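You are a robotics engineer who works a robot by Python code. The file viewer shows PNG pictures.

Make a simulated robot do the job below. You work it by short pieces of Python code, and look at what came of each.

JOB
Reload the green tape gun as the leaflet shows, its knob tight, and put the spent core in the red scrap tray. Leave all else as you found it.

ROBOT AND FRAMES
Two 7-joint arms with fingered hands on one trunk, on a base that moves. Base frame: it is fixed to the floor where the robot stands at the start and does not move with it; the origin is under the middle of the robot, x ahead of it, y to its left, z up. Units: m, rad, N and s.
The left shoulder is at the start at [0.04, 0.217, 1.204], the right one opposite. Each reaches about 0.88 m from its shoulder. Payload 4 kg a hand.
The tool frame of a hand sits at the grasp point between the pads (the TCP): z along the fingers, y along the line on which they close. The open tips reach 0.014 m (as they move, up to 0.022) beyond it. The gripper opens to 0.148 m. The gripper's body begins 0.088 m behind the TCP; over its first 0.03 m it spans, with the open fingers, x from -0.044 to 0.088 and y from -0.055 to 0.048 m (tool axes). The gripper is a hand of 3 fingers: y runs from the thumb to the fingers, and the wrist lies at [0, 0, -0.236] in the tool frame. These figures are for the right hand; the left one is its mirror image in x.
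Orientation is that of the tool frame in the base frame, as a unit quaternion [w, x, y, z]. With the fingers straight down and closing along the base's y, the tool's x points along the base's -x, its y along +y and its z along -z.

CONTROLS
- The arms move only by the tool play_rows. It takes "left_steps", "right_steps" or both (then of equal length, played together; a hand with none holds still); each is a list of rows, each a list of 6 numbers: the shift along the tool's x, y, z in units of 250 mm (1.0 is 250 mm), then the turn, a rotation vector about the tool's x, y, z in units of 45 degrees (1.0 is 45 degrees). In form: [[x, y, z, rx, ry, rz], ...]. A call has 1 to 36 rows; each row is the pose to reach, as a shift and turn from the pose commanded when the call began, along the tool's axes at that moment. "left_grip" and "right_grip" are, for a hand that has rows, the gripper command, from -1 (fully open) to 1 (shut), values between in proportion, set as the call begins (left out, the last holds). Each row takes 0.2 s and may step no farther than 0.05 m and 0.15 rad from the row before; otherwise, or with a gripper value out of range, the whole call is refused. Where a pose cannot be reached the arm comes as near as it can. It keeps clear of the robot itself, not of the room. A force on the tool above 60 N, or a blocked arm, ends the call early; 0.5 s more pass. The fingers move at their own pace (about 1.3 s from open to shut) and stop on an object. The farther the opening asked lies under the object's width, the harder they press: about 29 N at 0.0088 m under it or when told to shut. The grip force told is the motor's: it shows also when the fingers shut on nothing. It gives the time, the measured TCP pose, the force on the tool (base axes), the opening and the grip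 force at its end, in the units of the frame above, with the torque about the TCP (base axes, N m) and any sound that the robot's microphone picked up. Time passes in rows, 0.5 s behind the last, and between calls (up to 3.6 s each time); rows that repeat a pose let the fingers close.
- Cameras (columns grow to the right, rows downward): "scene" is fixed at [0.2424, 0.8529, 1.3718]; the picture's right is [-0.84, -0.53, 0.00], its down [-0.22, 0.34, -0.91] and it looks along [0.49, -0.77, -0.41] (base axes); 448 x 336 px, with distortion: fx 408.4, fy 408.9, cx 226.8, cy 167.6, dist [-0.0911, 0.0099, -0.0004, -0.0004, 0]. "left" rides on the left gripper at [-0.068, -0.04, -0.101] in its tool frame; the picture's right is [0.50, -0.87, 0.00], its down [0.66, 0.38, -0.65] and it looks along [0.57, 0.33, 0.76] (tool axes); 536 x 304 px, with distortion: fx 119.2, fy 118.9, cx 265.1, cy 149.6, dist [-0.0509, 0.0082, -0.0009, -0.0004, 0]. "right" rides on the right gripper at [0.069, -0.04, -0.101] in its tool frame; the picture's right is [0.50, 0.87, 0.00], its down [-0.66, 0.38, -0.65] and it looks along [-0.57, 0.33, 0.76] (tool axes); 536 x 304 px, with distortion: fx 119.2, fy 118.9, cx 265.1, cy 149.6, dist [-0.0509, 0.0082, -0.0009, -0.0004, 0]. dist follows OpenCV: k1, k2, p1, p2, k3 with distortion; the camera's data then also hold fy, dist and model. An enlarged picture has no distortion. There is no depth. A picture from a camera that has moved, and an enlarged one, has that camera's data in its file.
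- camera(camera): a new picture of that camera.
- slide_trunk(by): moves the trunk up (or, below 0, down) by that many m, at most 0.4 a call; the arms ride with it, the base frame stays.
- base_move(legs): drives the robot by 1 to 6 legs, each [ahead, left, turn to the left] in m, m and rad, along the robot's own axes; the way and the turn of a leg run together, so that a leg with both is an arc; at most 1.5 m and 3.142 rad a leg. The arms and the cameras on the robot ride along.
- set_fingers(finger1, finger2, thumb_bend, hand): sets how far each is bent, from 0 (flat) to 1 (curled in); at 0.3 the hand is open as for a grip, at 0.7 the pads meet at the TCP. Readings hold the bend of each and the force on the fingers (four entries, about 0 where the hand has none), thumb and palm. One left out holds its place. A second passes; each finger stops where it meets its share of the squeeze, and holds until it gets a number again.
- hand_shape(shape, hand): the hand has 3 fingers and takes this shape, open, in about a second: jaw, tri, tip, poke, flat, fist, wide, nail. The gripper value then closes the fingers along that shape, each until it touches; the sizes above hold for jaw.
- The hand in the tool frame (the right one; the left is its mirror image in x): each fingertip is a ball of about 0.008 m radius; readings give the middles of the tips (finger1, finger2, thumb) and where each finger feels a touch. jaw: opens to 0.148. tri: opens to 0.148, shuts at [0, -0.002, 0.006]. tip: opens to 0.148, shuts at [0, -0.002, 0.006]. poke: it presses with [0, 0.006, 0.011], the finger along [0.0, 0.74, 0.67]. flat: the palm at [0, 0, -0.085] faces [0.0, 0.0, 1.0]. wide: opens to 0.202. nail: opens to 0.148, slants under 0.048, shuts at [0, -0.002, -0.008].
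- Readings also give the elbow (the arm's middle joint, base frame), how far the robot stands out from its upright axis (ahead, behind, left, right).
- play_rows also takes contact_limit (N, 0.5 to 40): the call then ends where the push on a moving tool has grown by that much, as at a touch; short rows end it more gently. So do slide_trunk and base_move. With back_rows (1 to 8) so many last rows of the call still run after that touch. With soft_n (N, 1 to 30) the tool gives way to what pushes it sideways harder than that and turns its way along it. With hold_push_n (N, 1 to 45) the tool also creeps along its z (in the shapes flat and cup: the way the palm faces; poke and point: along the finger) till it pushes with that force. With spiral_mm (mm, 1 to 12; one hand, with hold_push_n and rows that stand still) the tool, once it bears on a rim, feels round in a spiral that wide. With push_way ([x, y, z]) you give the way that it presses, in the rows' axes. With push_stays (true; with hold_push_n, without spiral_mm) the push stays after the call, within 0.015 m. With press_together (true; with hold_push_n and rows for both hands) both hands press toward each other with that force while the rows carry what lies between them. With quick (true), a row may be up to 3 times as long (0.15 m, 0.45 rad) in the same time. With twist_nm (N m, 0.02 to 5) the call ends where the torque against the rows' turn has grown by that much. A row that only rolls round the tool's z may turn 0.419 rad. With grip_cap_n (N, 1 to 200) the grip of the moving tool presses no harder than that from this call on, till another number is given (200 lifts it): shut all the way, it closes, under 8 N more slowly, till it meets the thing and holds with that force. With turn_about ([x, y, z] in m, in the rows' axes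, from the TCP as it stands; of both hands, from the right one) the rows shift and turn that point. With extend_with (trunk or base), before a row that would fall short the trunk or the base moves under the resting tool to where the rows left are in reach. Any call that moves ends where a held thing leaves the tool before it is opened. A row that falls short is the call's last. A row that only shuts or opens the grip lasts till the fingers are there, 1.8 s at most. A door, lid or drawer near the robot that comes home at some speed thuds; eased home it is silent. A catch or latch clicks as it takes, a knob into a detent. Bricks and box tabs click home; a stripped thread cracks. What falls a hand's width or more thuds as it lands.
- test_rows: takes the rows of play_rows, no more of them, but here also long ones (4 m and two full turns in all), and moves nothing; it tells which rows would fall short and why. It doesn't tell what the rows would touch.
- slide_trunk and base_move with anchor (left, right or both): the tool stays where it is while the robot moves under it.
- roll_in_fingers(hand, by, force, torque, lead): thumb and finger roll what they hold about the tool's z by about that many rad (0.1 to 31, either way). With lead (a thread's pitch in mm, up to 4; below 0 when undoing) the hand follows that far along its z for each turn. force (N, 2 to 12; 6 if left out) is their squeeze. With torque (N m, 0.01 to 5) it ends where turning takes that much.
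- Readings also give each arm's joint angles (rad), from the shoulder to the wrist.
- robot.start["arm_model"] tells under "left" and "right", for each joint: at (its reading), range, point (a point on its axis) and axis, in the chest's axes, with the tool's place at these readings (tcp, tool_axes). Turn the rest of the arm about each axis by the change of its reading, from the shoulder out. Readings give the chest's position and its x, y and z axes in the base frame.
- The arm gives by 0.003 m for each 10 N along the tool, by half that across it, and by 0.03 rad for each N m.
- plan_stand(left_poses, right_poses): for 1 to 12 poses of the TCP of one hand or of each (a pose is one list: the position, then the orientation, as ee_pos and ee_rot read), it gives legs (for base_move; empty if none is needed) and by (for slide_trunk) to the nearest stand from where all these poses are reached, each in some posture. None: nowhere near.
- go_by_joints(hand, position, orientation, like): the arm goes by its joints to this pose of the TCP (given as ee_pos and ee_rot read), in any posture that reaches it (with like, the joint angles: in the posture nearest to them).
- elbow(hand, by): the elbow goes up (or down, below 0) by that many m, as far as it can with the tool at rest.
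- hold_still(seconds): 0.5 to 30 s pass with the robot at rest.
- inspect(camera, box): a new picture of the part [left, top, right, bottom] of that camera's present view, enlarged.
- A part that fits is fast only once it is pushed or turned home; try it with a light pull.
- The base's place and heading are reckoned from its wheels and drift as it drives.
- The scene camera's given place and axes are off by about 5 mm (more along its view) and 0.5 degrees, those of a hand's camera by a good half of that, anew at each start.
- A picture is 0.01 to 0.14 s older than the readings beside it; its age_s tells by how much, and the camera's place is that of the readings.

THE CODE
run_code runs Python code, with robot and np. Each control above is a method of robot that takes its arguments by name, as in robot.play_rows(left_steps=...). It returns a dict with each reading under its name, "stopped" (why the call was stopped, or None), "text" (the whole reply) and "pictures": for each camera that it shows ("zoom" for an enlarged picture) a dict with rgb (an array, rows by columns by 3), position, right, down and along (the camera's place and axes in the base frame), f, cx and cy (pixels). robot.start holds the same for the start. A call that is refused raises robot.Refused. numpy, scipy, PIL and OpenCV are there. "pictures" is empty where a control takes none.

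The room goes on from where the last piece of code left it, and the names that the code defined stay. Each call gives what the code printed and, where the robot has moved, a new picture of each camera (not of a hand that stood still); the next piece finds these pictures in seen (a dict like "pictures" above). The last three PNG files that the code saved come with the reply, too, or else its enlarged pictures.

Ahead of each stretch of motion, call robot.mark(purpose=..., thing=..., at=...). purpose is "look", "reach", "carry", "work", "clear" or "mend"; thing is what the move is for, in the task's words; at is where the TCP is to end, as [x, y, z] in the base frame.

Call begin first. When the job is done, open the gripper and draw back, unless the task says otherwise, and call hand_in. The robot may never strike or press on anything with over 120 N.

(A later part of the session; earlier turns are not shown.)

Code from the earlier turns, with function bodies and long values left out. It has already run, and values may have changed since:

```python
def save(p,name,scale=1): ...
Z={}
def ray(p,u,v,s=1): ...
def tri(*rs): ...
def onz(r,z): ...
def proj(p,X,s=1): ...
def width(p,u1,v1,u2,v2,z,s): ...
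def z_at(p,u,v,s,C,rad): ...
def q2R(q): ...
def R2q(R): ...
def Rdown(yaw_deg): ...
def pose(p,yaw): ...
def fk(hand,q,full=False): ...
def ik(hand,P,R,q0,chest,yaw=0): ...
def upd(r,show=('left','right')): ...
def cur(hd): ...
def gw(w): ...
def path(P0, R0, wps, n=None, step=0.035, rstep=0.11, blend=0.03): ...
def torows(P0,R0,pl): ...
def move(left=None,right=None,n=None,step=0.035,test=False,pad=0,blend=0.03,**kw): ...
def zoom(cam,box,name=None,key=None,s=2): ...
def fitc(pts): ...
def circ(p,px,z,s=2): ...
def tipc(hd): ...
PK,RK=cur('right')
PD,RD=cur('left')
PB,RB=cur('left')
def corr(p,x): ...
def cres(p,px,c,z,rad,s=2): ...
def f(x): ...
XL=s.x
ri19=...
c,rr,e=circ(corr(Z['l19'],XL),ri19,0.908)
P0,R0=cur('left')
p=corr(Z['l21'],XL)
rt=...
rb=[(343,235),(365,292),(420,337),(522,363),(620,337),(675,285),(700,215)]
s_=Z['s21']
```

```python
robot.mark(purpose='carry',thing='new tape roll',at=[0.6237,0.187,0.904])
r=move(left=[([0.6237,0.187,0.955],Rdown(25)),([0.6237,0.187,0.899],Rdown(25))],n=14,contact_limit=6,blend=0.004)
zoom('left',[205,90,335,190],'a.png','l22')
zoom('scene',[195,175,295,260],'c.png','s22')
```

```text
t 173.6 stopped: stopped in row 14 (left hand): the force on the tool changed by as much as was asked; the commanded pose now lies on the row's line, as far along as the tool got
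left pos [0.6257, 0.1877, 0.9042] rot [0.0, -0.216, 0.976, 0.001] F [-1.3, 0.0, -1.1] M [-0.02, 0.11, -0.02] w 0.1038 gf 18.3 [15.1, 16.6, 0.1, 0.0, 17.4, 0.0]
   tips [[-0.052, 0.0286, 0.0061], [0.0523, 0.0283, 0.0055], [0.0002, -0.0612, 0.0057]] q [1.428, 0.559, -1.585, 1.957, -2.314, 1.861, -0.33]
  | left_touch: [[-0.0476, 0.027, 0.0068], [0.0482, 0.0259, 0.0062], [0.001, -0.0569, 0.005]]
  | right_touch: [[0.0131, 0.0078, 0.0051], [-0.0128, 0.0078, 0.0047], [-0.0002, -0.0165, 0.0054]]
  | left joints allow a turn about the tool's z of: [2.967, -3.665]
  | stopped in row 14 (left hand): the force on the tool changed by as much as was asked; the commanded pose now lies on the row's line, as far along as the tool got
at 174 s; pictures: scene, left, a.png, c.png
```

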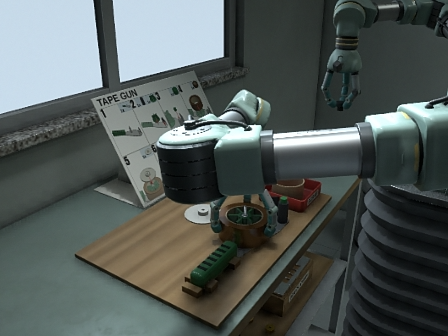

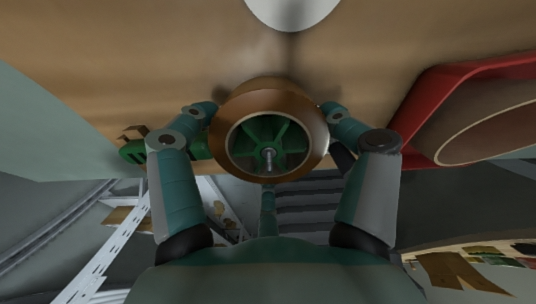

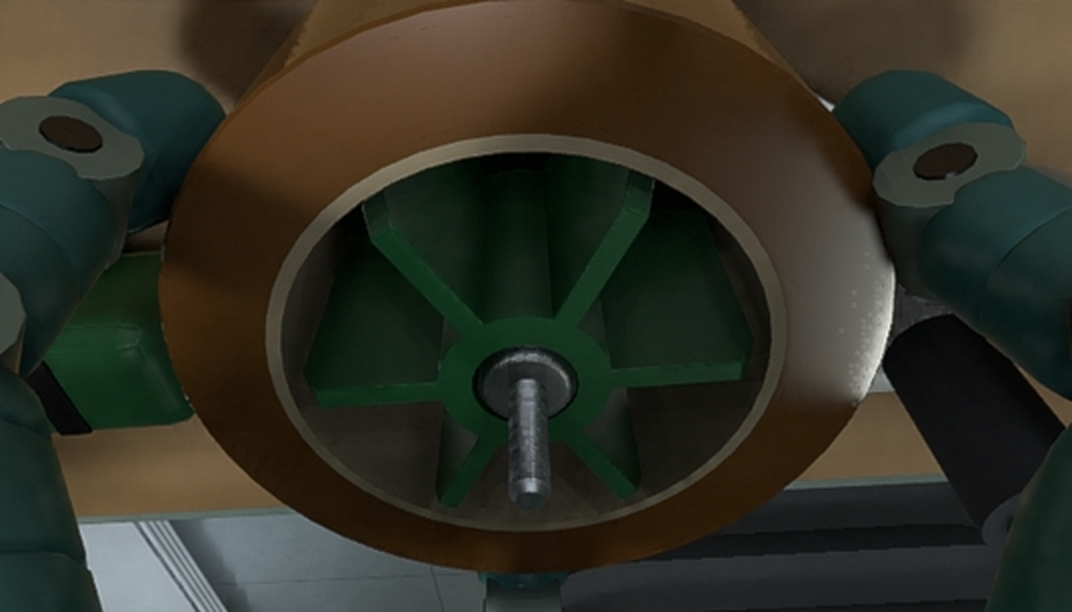

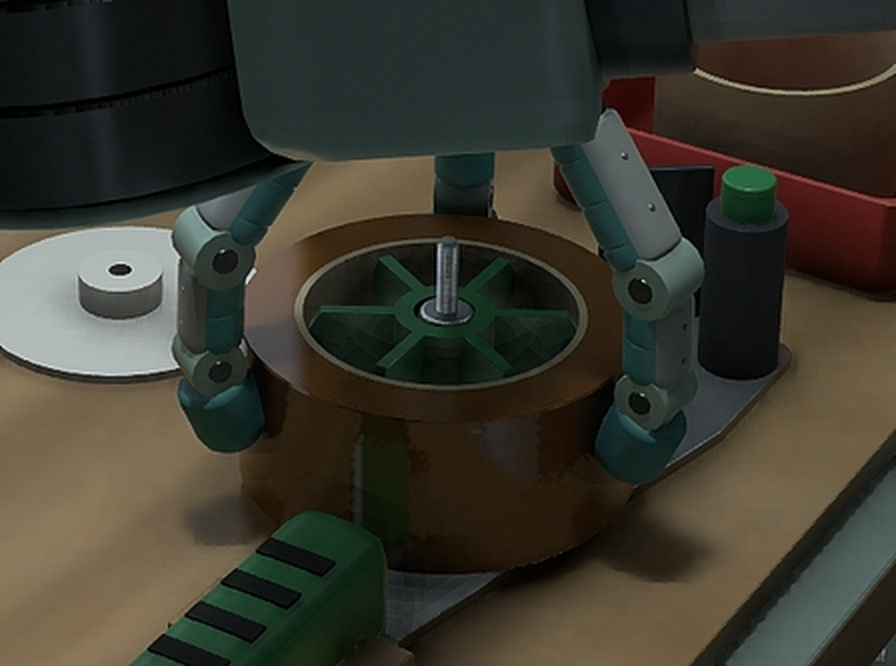

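```python
robot.mark(purpose='clear',thing='new tape roll',at=[0.6257,0.1877,0.965])
r=upd(robot.play_rows(left_steps=[[0,0,-d/0.25,0,0,0] for d in (0,0.003,0.02,0.045,0.065)],left_grip=gw(0.126)),show=('left',))
robot.mark(purpose='reach',thing='disc',at=[PB[0],PB[1],0.879])
r=move(left=[([PB[0],PB[1],0.985],Rdown(25)),([PB[0],PB[1],0.892],Rdown(25))],step=0.03,blend=0.04,left_grip=gw(0.04))
zoom('left',[205,98,325,166],'a.png','l23')
zoom('scene',[205,170,295,240],'c.png','s23')
```

```text
t 176.2 stopped: None
left pos [0.6227, 0.1871, 0.9687] rot [0.003, -0.215, 0.977, 0.002] F [0.3, 0.1, 0.2] M [0.0, 0.0, -0.01] w 0.1255 gf 0.0 [0.1, 0.0, 0.1, 0.1, 0.1, 0.0]
   tips [[-0.061, 0.0355, 0.0056], [0.061, 0.0348, 0.0064], [0.0, -0.0711, 0.0068]] q [1.555, 0.564, -1.541, 1.984, -2.218, 1.95, -0.354]
  | right_touch: [[0.0129, 0.0078, 0.0055], [-0.0129, 0.0072, 0.005], [0.0, -0.0156, 0.0054]]
  | left joints allow a turn about the tool's z of: [2.793, -3.84]
t 178.6 stopped: None
left pos [0.7543, 0.1603, 0.8917] rot [-0.001, -0.214, 0.977, 0.001] F [-0.1, 0.4, 0.0] M [-0.01, 0.02, -0.03] w 0.0404 gf 0.0 [0.0, 0.1, 0.1, 0.1, 0.1, 0.0]
   tips [[-0.024, 0.0136, 0.0058], [0.0241, 0.0145, 0.0057], [0.0, -0.0285, 0.0049]] q [1.438, 0.325, -1.59, 1.309, -2.232, 1.78, -0.702]
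  | right_touch: [[0.0131, 0.0082, 0.0049], [-0.013, 0.007, 0.005], [0.0002, -0.0165, 0.0049]]
  | left joints allow a turn about the tool's z of: [2.443, -4.014]
at 179 s; pictures: scene, left, a.png, c.png
```

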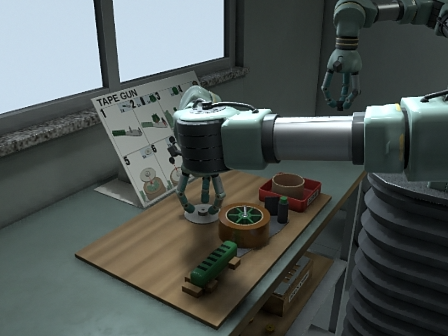

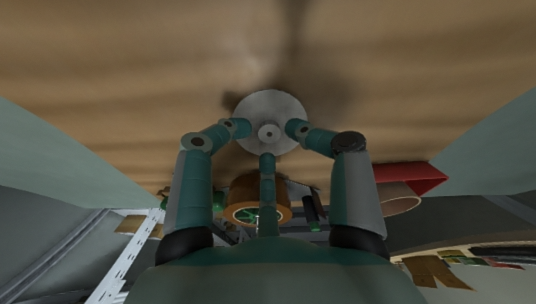

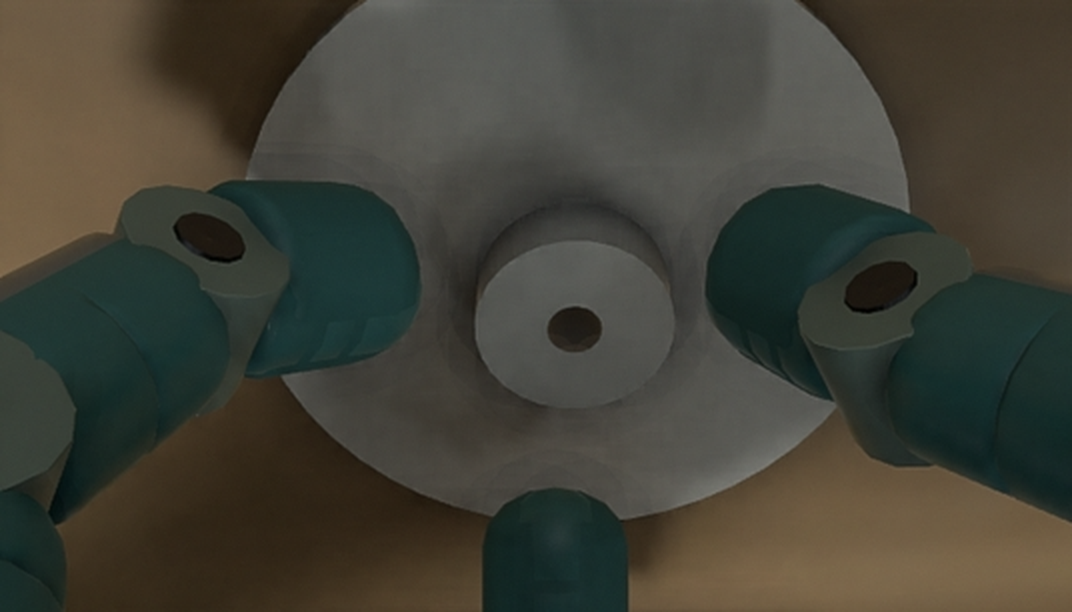

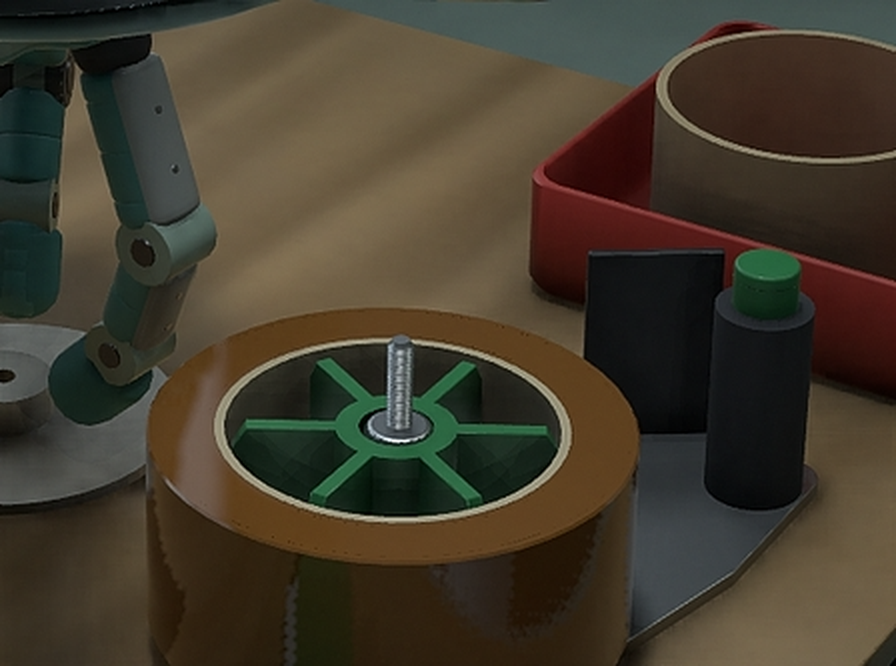

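```python
print(onz(ray(corr(Z['l23'],XL),574,329,2),0.873), 'held ref', onz(ray(corr(Z['l14'],XL),569,389,2),0.873))
robot.mark(purpose='reach',thing='disc',at=[0.754,0.159,0.879])
r=move(left=[([0.754,0.159,0.884],Rdown(25)),([0.754,0.159,0.873],Rdown(25))],n=7,contact_limit=2.5,blend=0.003)
r=upd(robot.play_rows(left_steps=[[0]*6]*3,left_grip=1,grip_cap_n=10),show=('left',))
print(tipc('left'))
zoom('left',[205,98,325,166],'a.png','l24')
```

```text
[0.7541 0.1581 0.873 ] held ref [0.7524 0.1589 0.873 ]
t 180.4 stopped: stopped in row 6 (left hand): the force on the tool changed by as much as was asked; the commanded pose now lies on the row's line, as far along as the tool got
left pos [0.755, 0.1598, 0.8807] rot [0.001, -0.219, 0.976, -0.003] F [1.3, 0.7, 1.8] M [0.0, 0.0, 0.01] w 0.0408 gf 0.1 [1.3, 0.2, 0.0, 0.0, 0.1, 0.0]
   tips [[-0.024, 0.0136, 0.0058], [0.0241, 0.0145, 0.0057], [0.0, -0.0285, 0.0049]] q [1.417, 0.323, -1.59, 1.307, -2.241, 1.756, -0.682]
  | left_touch: [[-0.0215, 0.0162, 0.0151], -, -]
  | right_touch: [[0.0127, 0.008, 0.0051], [-0.013, 0.0069, 0.0052], [0.0003, -0.0158, 0.0054]]
  | left joints allow a turn about the tool's z of: [2.443, -4.014]
  | stopped in row 6 (left hand): the force on the tool changed by as much as was asked; the commanded pose now lies on the row's line, as far along as the tool got
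t 182.0 stopped: None
left pos [0.7546, 0.1597, 0.8802] rot [0.001, -0.218, 0.976, -0.004] F [-0.1, 0.5, 0.2] M [0.04, -0.03, 0.0] w 0.0208 gf 9.9 [9.5, 8.3, 0.1, 0.0, 9.6, 0.0]
   tips [[-0.0147, 0.0099, 0.006], [0.0142, 0.0086, 0.0048], [-0.0004, -0.0188, 0.0059]] q [1.415, 0.325, -1.588, 1.307, -2.241, 1.756, -0.681]
  | left_mean force: [0.33, 0.32, 1.13]
  | left_touch: [[-0.0111, 0.0058, 0.0058], [0.0113, 0.0046, 0.0054], [0.0001, -0.0127, 0.0058]]
  | right_mean force: [0.15, -0.04, -0.16]
  | right_touch: [[0.0121, 0.0075, 0.0055], [-0.0127, 0.0069, 0.0046], [0.0004, -0.0161, 0.0051]]
  | left joints allow a turn about the tool's z of: [2.443, -4.014]
(array([0.7557, 0.159 , 0.8746]), array([-0.0007, -0.001 ]), np.float64(0.019518669617372135))
at 182 s; pictures: scene, left, a.png
```

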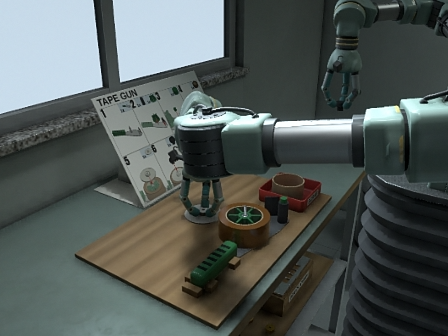

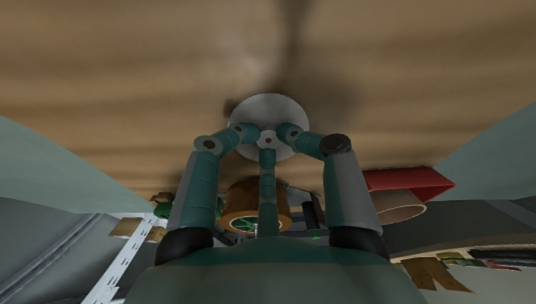

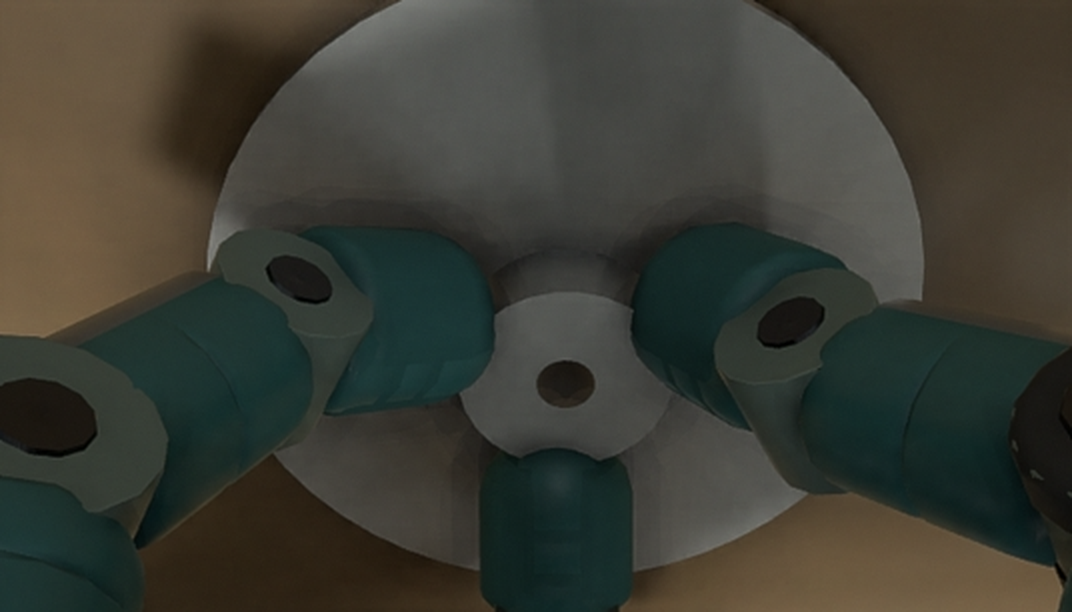

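```python
robot.mark(purpose='carry',thing='disc',at=[0.623,0.188,0.936])
P0,R0=cur('left')
r=move(left=[([P0[0],P0[1],0.99],RD),([0.623,0.188,0.99],RD),([0.623,0.188,0.965],RD)],step=0.025,blend=0.03,pad=1)
zoom('left',[205,98,325,166],'a.png','l25')
zoom('scene',[205,170,295,240],'c.png','s25')
zoom('left',[205,60,325,128],'b.png','l25b')
```

```text
t 185.1 stopped: None
left pos [0.6225, 0.1868, 0.9661] rot [0.0, -0.22, 0.975, 0.002] F [0.1, -0.6, -0.9] M [0.02, 0.01, -0.01] w 0.0208 gf 10.2 [8.9, 7.9, 0.0, 0.0, 10.8, 0.1]
   tips [[-0.0147, 0.0099, 0.006], [0.014, 0.0088, 0.0057], [-0.0004, -0.0188, 0.0059]] q [1.552, 0.56, -1.548, 1.981, -2.215, 1.937, -0.34]
  | left_touch: [[-0.011, 0.0045, 0.0059], [0.0113, 0.0043, 0.0045], [0.0001, -0.0143, 0.006]]
  | right_touch: [[0.0132, 0.007, 0.0046], [-0.013, 0.0069, 0.0048], [0.0, -0.0162, 0.0054]]
  | left joints allow a turn about the tool's z of: [2.793, -3.84]
at 185 s; pictures: scene, left, a.png, c.png, b.png
```

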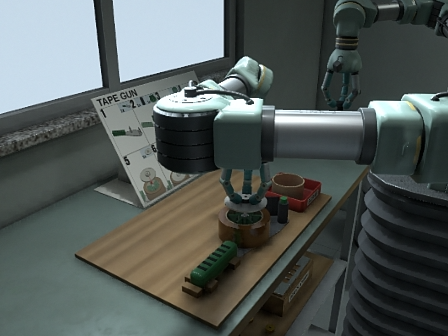

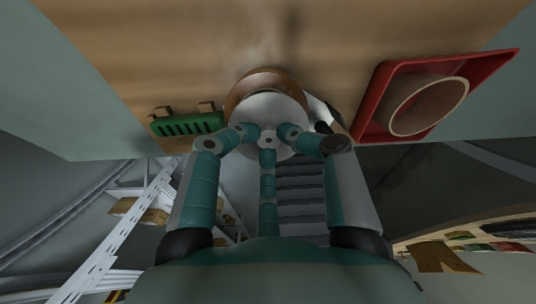

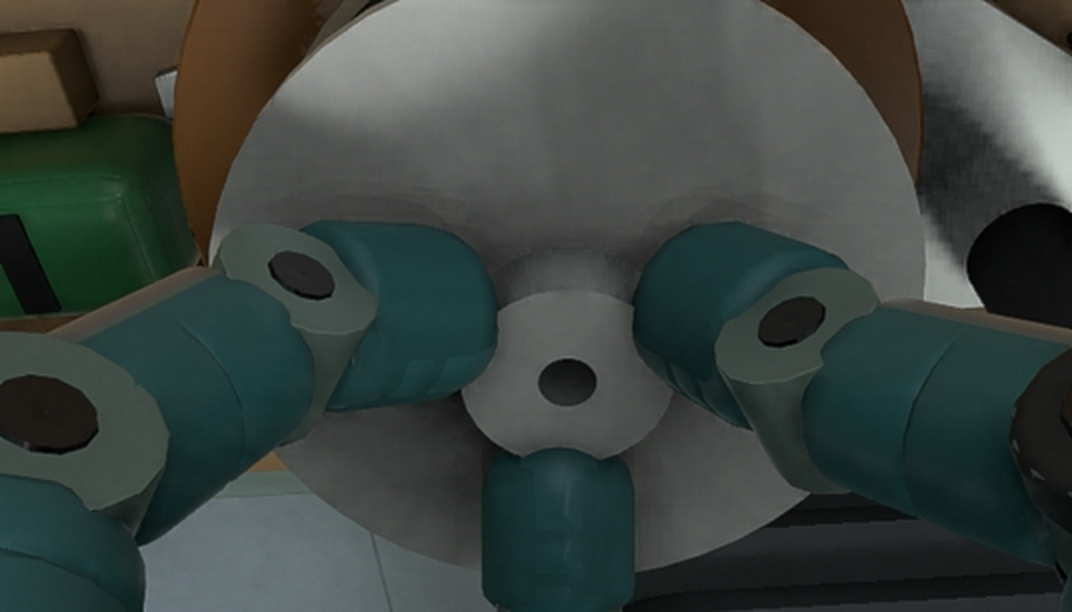

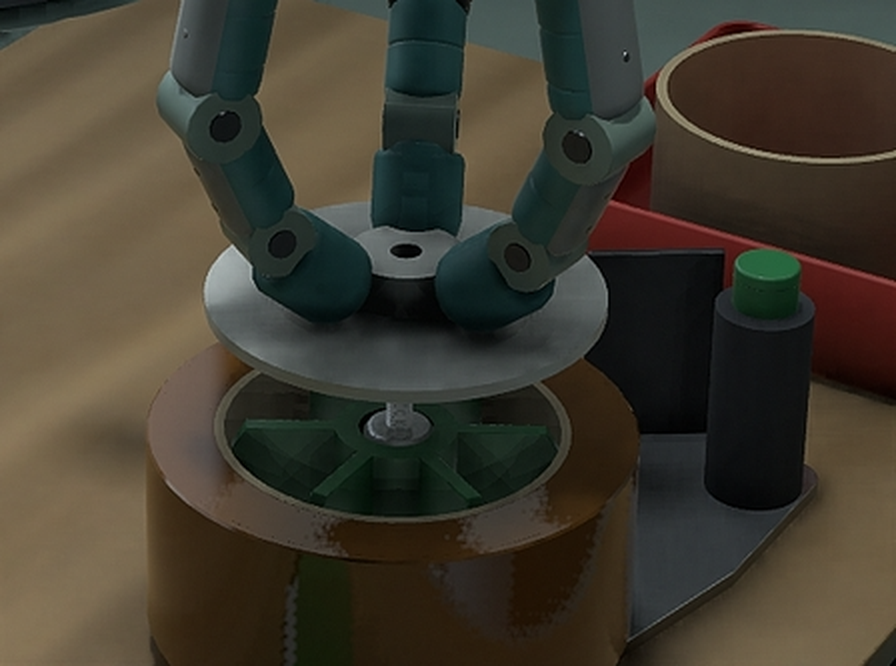

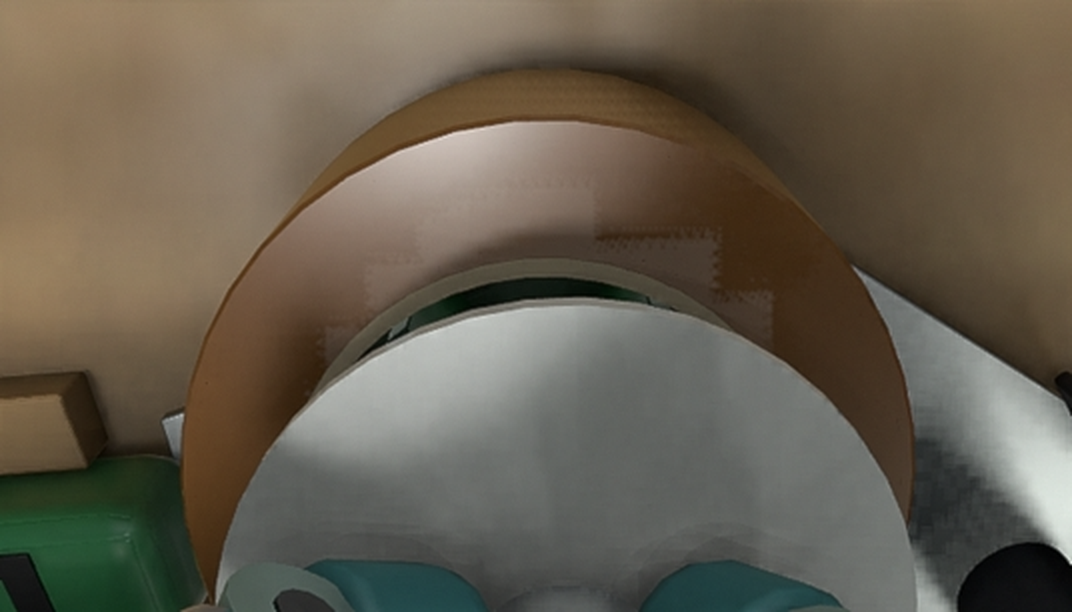

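```python
robot.mark(purpose='carry',thing='disc',at=[0.623,0.188,0.936])
r=move(left=[([0.623,0.1879,0.963],RD),([0.623,0.1879,0.931],RD)],n=12,contact_limit=3,blend=0.001)
zoom('left',[205,98,325,166],'a.png','l26')
zoom('scene',[205,170,295,240],'c.png','s26')
```

```text
t 187.9 stopped: stopped in row 12 (left hand): the force on the tool changed by as much as was asked; the commanded pose now lies on the row's line, as far along as the tool got
left pos [0.6244, 0.1871, 0.9358] rot [-0.001, -0.215, 0.977, 0.001] F [-2.1, 0.3, 1.9] M [-0.01, -0.01, 0.02] w 0.0203 gf 9.8 [10.1, 8.6, 0.1, 0.0, 11.8, 0.0]
   tips [[-0.0159, 0.008, 0.0059], [0.0143, 0.0077, 0.0062], [-0.0004, -0.0188, 0.0059]] q [1.48, 0.56, -1.56, 1.969, -2.271, 1.908, -0.346]
  | left_touch: [[-0.0114, 0.0052, 0.006], [0.012, 0.0046, 0.0061], [0.0, -0.0136, 0.006]]
  | right_touch: [[0.0126, 0.0079, 0.0047], [-0.0125, 0.0072, 0.0046], [-0.0003, -0.0164, 0.0047]]
  | left joints allow a turn about the tool's z of: [2.793, -3.84]
  | stopped in row 12 (left hand): the force on the tool changed by as much as was asked; the commanded pose now lies on the row's line, as far along as the tool got
at 188 s; pictures: scene, left, a.png, c.png
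```

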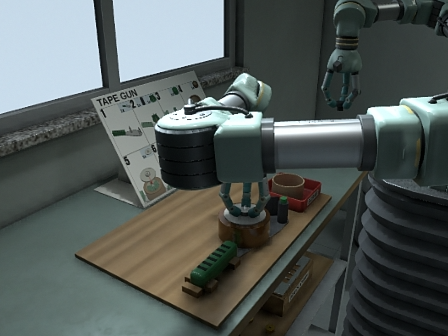

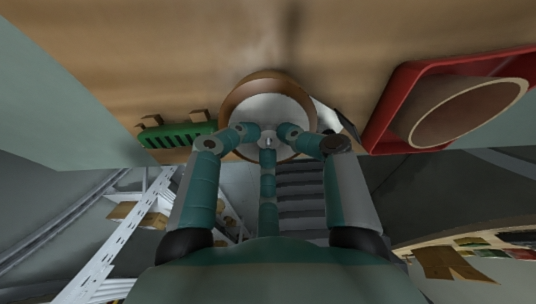

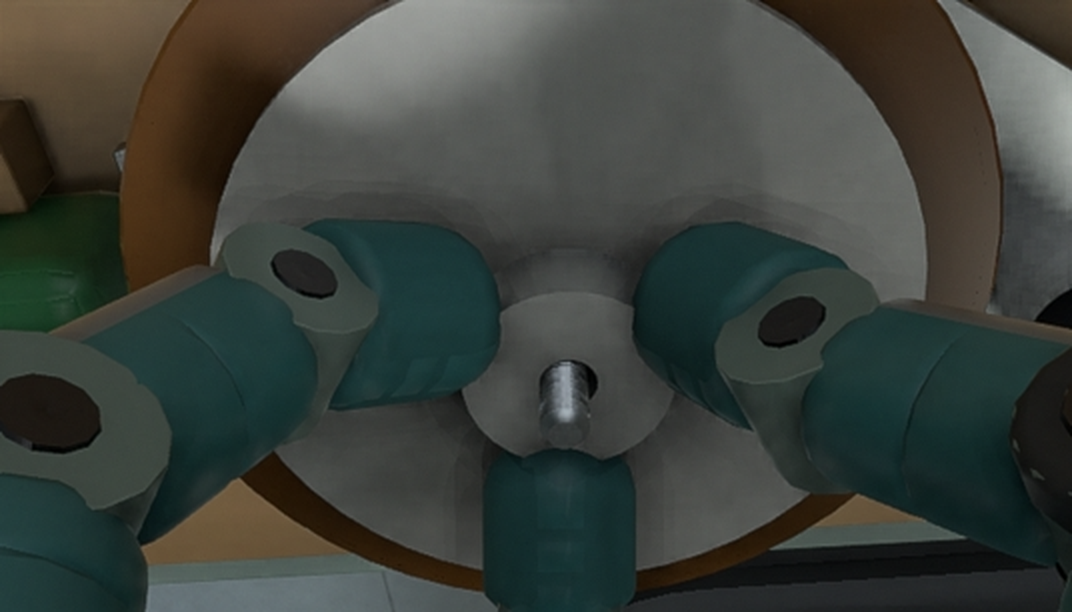

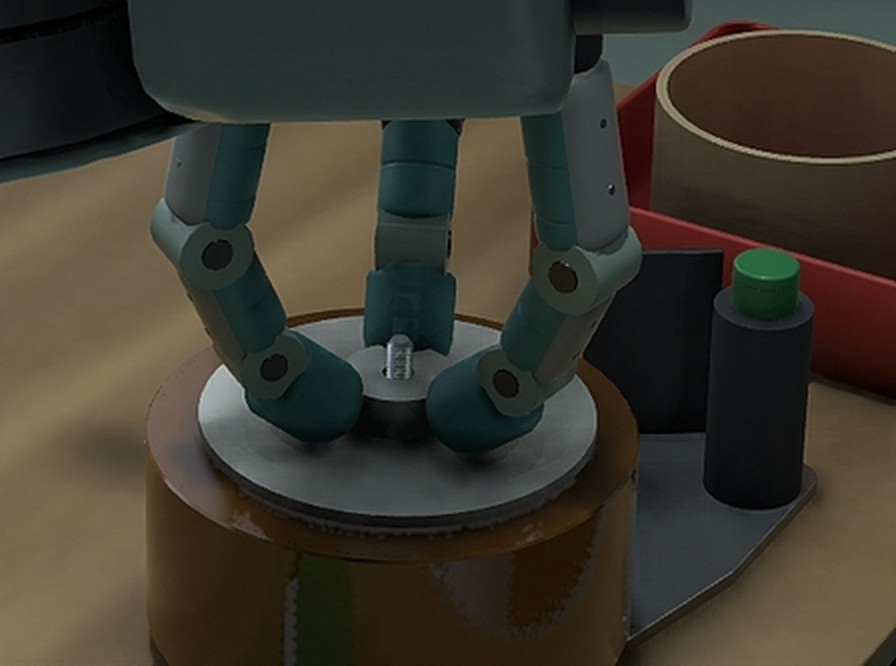

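```python
robot.mark(purpose='clear',thing='disc',at=[0.624,0.187,0.975])
r=upd(robot.play_rows(left_steps=[[0,0,-d/0.25,0,0,0] for d in (0.001,0.004,0.02,0.04)],left_grip=gw(0.045)),show=('left',))
robot.mark(purpose='carry',thing='knob of the tape gun',at=[0.623,0.1876,0.973])
kw=dict(left=[([0.635,0.23,1.04],Rdown(25)),([0.68,0.43,1.14],Rdown(25))],right=[([0.618,0.12,1.035],Rdown(-66)),([PK[0],PK[1],1.01],RK),([PK[0],PK[1],0.974],RK)])
# left leaves faster than right arrives
pl=path(*cur('left'),kw['left'],n=11); pr=path(*cur('right'),kw['right'],n=19)
pl=pl+[pl[-1]]*(20-len(pl)); pr=pr+[pr[-1]]
print('least gap',min(np.linalg.norm((a[0]-b[0])[:2]) for a,b in zip(pl,pr)))
a=dict(left_steps=torows(*cur('left'),pl),right_steps=torows(*cur('right'),pr))
t=robot.test_rows(**a); print(t['text'])
if 'every row is in reach' in t['text']:
    r=upd(robot.play_rows(**a,left_grip=-1))
    zoom('right',[205,98,325,166],'a.png','r27')
    zoom('left',[325,72,415,123],'b.png','l27')
    zoom('scene',[205,170,295,240],'c.png','s27')
```

```text
t 189.4 stopped: None
left pos [0.6219, 0.187, 0.975] rot [0.0, -0.215, 0.977, 0.001] F [-0.4, 0.0, 0.0] M [-0.01, 0.0, 0.01] w 0.0431 gf 0.1 [0.1, 0.0, 0.0, 0.1, 0.0, 0.1]
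   tips [[-0.0253, 0.0148, 0.0067], [0.0259, 0.0148, 0.0064], [0.0001, -0.0302, 0.0061]] q [1.559, 0.56, -1.532, 1.979, -2.211, 1.962, -0.363]
  | right_touch: [[0.013, 0.008, 0.0049], [-0.0127, 0.0072, 0.0054], [-0.0004, -0.0168, 0.0053]]
  | left joints allow a turn about the tool's z of: [2.793, -3.84]
least gap 0.24898869452246222
every row is in reach
left fingertips at the last pose, as now bent (base frame): [[0.698, 0.455, 1.135], [0.65, 0.433, 1.135], [0.693, 0.404, 1.135]]
right fingertips at the last pose, as now bent (base frame): [[0.623, 0.205, 0.968], [0.638, 0.177, 0.968], [0.606, 0.177, 0.968]]
t 194.6 stopped: None
left pos [0.6799, 0.4312, 1.1403] rot [-0.001, -0.214, 0.977, 0.0] F [0.4, 0.3, -0.3] M [0.0, 0.01, 0.03] w 0.1466 gf 0.1 [0.0, 0.0, 0.0, 0.1, 0.0, 0.0]
   tips [[-0.0704, 0.0401, 0.0065], [0.0714, 0.0404, 0.0068], [-0.0001, -0.0826, 0.0062]] q [2.053, 0.925, -1.761, 1.548, -2.08, 2.22, -1.304]
right pos [0.622, 0.1866, 0.9717] rot [0.007, 0.502, 0.865, -0.005] F [0.5, 0.2, -0.3] M [-0.03, 0.01, -0.03] w 0.0262 gf 28.6 [25.4, 24.5, 0.1, 0.0, 29.5, 0.0]
   tips [[0.0162, 0.0085, 0.0055], [-0.0155, 0.009, 0.0057], [0.0004, -0.0187, 0.0051]] q [1.841, -0.115, -1.915, 1.494, -1.696, 1.478, -2.574]
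  | right_touch: [[0.013, 0.0079, 0.0057], [-0.0135, 0.0082, 0.0046], [0.0, -0.0158, 0.0049]]
  | left joints allow a turn about the tool's z of: [1.745, -4.712]
  | right joints allow a turn about the tool's z of: [6.109, -0.349]
at 195 s; pictures: scene, right, left, a.png, b.png, c.png
```

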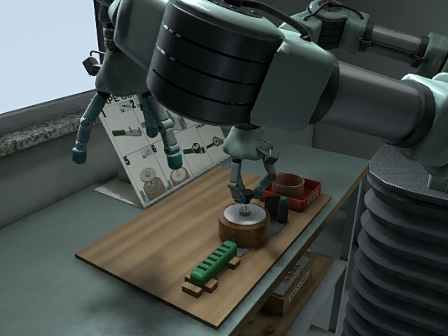

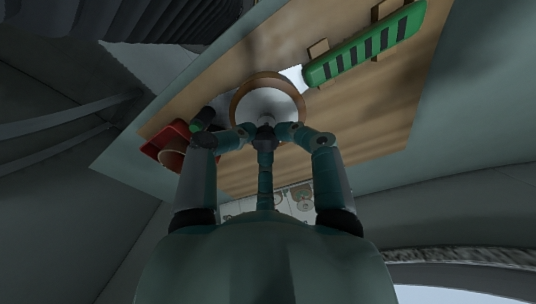

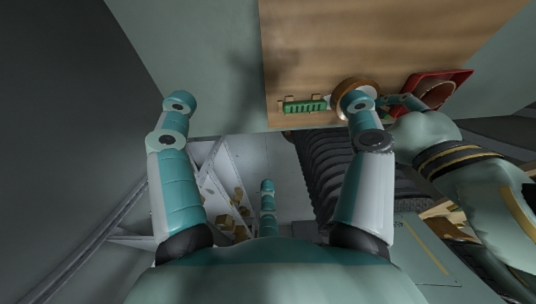

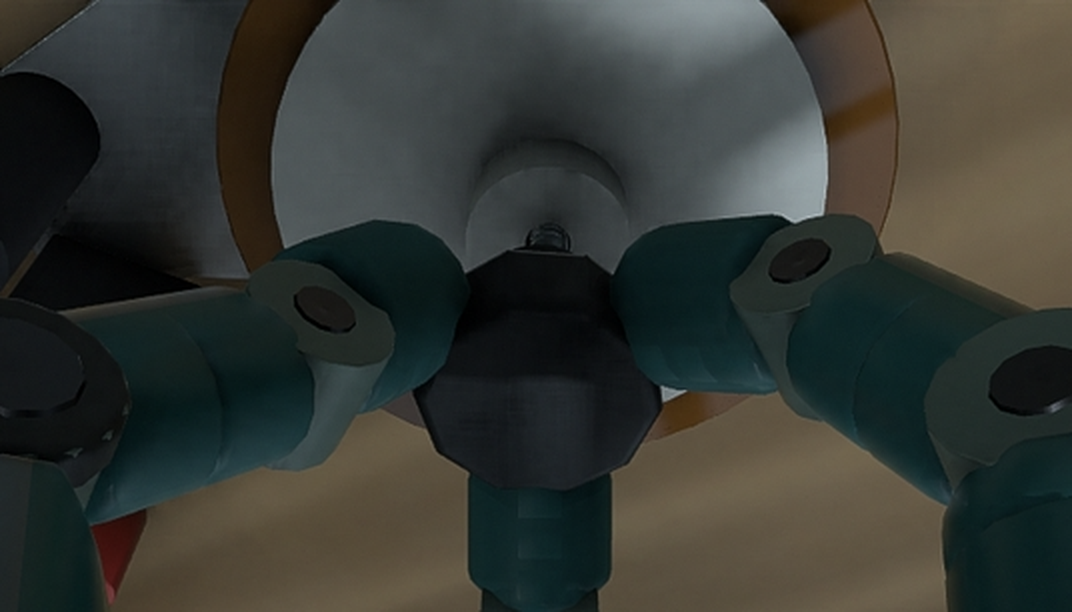

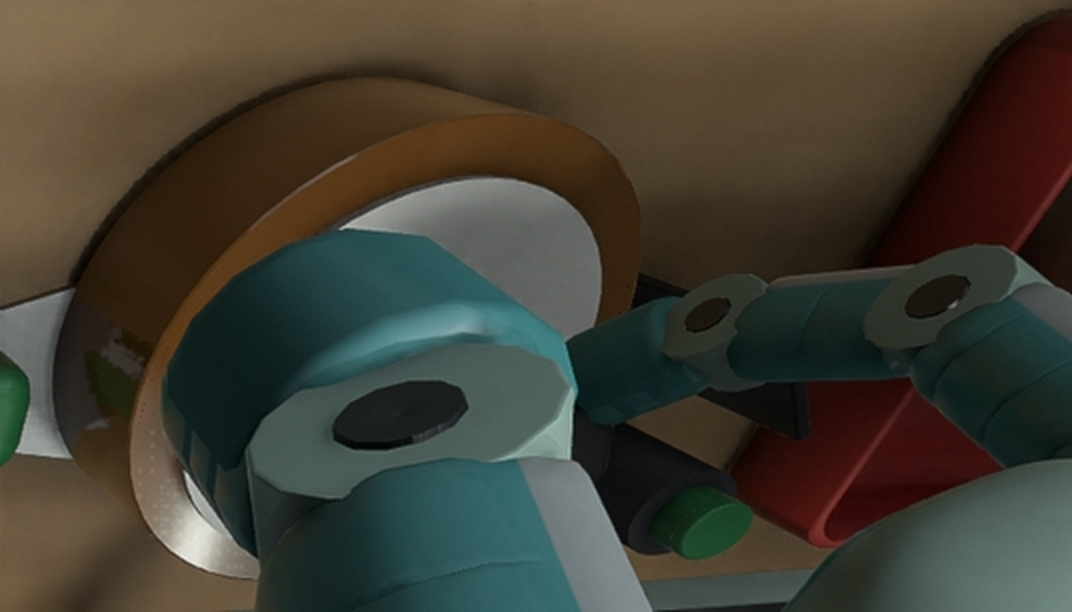

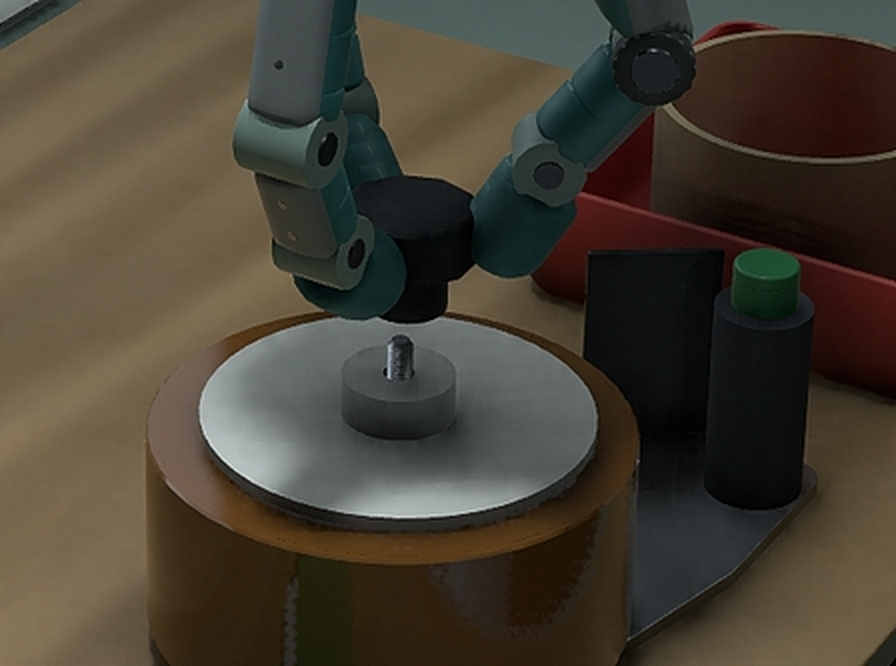

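```python
robot.mark(purpose='carry',thing='knob of the tape gun',at=[0.6232,0.1874,0.96])
r=move(right=[([0.6232,0.1874,0.970],Rdown(-60.3)),([0.6232,0.1874,0.955],Rdown(-60.3))],n=10,contact_limit=3,blend=0.001)
zoom('right',[205,98,325,166],'a.png','r28')
zoom('scene',[205,170,295,240],'c.png','s28')
```

```text
t 197.2 stopped: stopped in row 10 (right hand): the force on the tool changed by as much as was asked; the commanded pose now lies on the row's line, as far along as the tool got
right pos [0.6237, 0.188, 0.9583] rot [0.0, 0.502, 0.865, -0.003] F [0.8, -0.4, -0.9] M [0.0, -0.02, 0.01] w 0.0261 gf 29.0 [25.4, 24.3, 0.0, 0.0, 29.7, 0.1]
   tips [[0.0162, 0.0085, 0.0055], [-0.0151, 0.0087, 0.0051], [0.0004, -0.0187, 0.0051]] q [1.812, -0.113, -1.925, 1.484, -1.703, 1.456, -2.571]
  | right_touch: [[0.0137, 0.0071, 0.0048], [-0.013, 0.0071, 0.0041], [0.0003, -0.0166, 0.0053]]
  | right joints allow a turn about the tool's z of: [6.109, -0.349]
  | stopped in row 10 (right hand): the force on the tool changed by as much as was asked; the commanded pose now lies on the row's line, as far along as the tool got
at 197 s; pictures: scene, right, a.png, c.png
```

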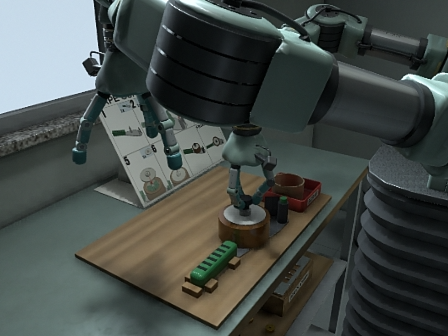

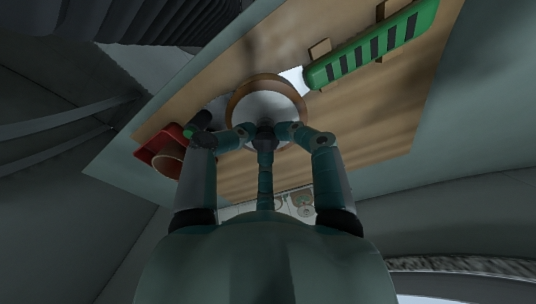

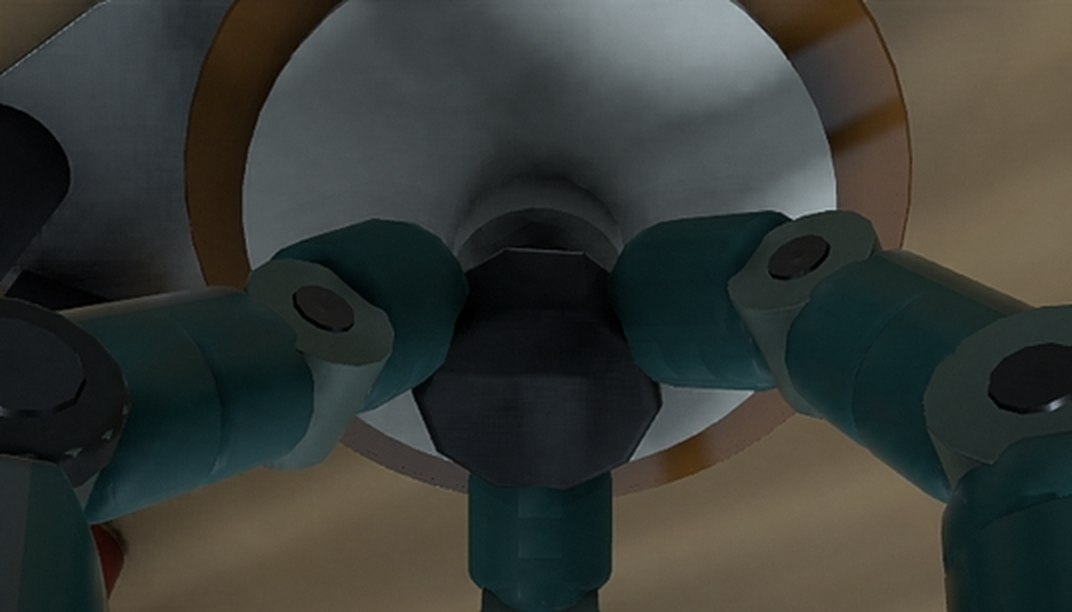

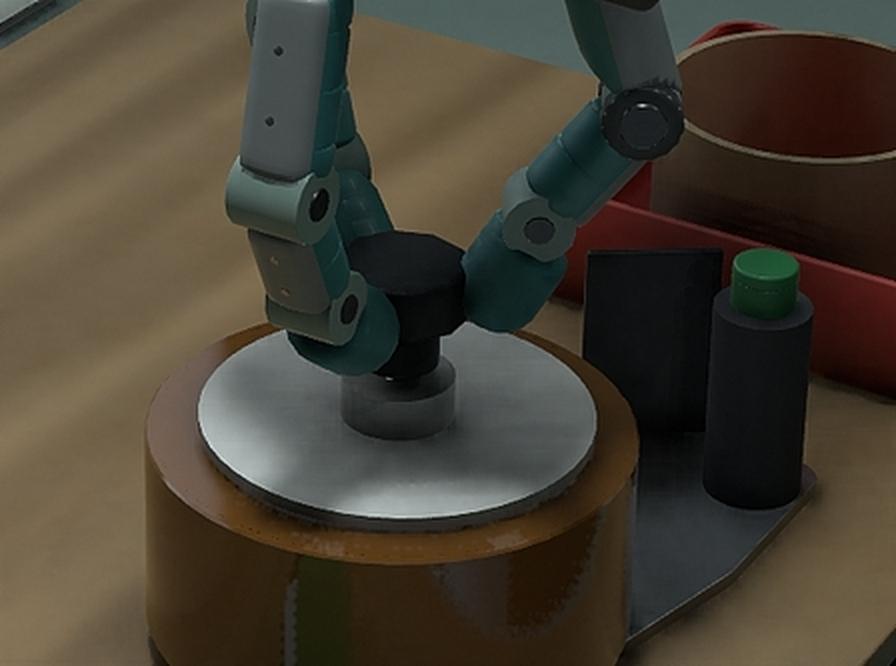

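```python
robot.mark(purpose='work',thing='knob of the tape gun',at=[0.6235,0.1878,0.956])
r=upd(robot.roll_in_fingers(hand='right',by=12.56,force=8,lead=1.0,torque=0.2),show=('right',))
zoom('right',[205,98,325,166],'a.png','r29')
zoom('scene',[205,170,295,240],'c.png','s29')
```

```text
t 237.2 stopped: None
right pos [0.6241, 0.1874, 0.9553] rot [0.003, 0.865, -0.501, -0.003] F [-0.5, 0.3, -0.7] M [0.04, 0.0, 0.02] w 0.0357 gf 0.1 [0.0, 0.0, 0.0, 0.0, 0.1, 0.0]
   tips [[0.0219, 0.0116, 0.0059], [-0.0228, 0.0127, 0.0057], [-0.0003, -0.0257, 0.0059]] q [1.766, -0.098, -1.873, 1.485, -1.778, 1.515, 0.557]
  | left_mean force: [0.21, -0.1, -0.1]
  | right_mean force: [0.15, 0.14, 0.27]
  | fingers rolled: 12.566
  | strokes: 5
at 237 s; pictures: scene, right, a.png, c.png
```

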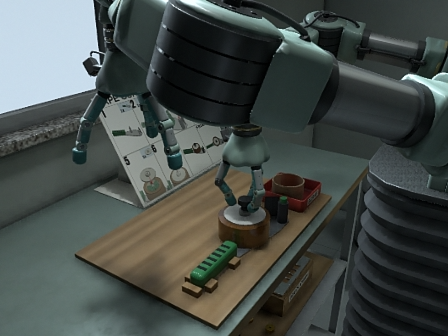

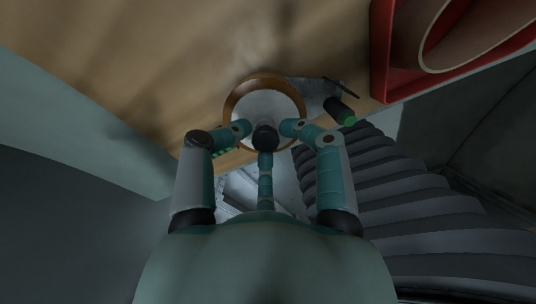

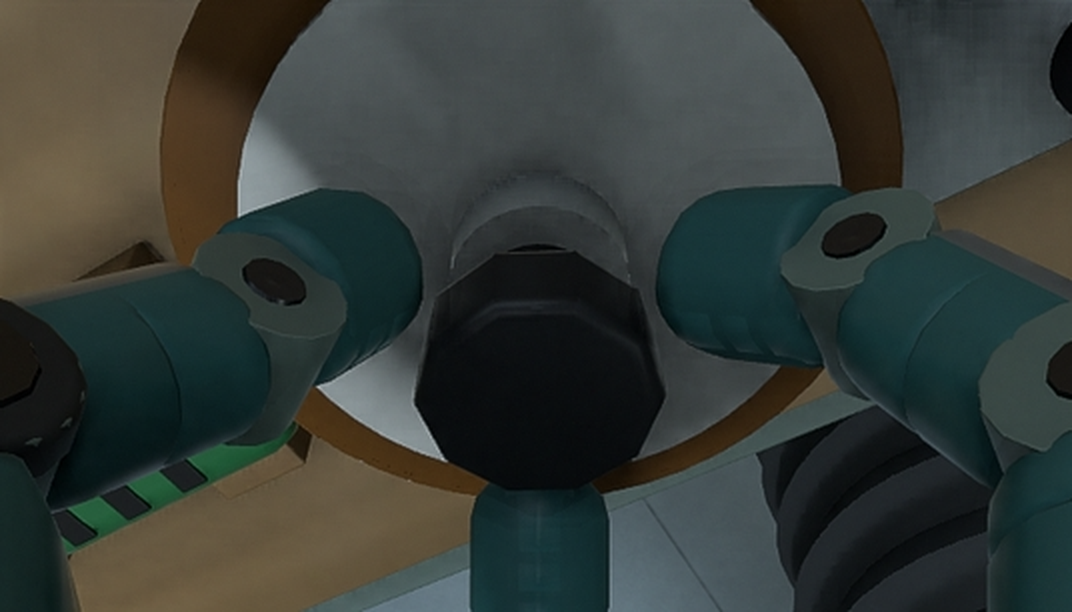

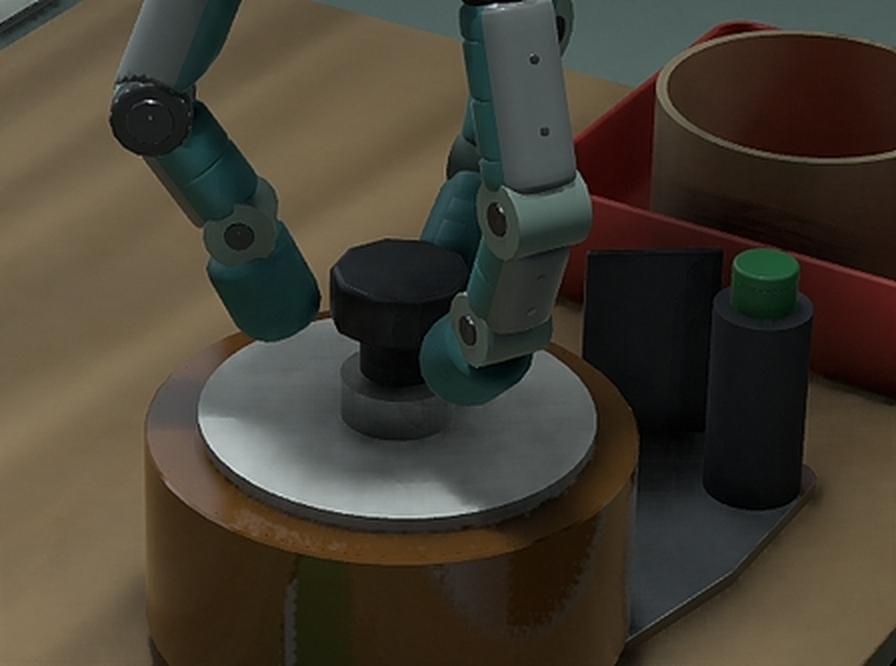

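```python
robot.mark(purpose='work',thing='knob of the tape gun',at=[0.6238,0.1876,0.953])
r=upd(robot.roll_in_fingers(hand='right',by=18,force=10,lead=1.0,torque=0.25),show=('right',))
zoom('right',[205,98,325,166],'a.png','r30')
zoom('scene',[205,170,295,240],'c.png','s30')
```

```text
t 295.9 stopped: the twist at the wrist rose to the torque asked for
right pos [0.6233, 0.1854, 0.9517] rot [-0.008, -0.514, 0.858, -0.005] F [-0.6, 0.0, 0.1] M [-0.01, 0.0, -0.06] w 0.0369 gf 0.1 [0.1, 0.1, 0.0, 0.0, 0.0, 0.1]
   tips [[0.0232, 0.0131, 0.0063], [-0.0228, 0.0127, 0.0057], [-0.0003, -0.0257, 0.0059]] q [1.689, -0.089, -1.785, 1.471, -1.918, 1.646, 1.531]
  | left_mean force: [0.03, 0.17, 0.12]
  | right_mean force: [0.16, -0.19, 0.59]
  | fingers rolled: 13.98
  | strokes: 7
at 296 s; pictures: scene, right, a.png, c.png
```

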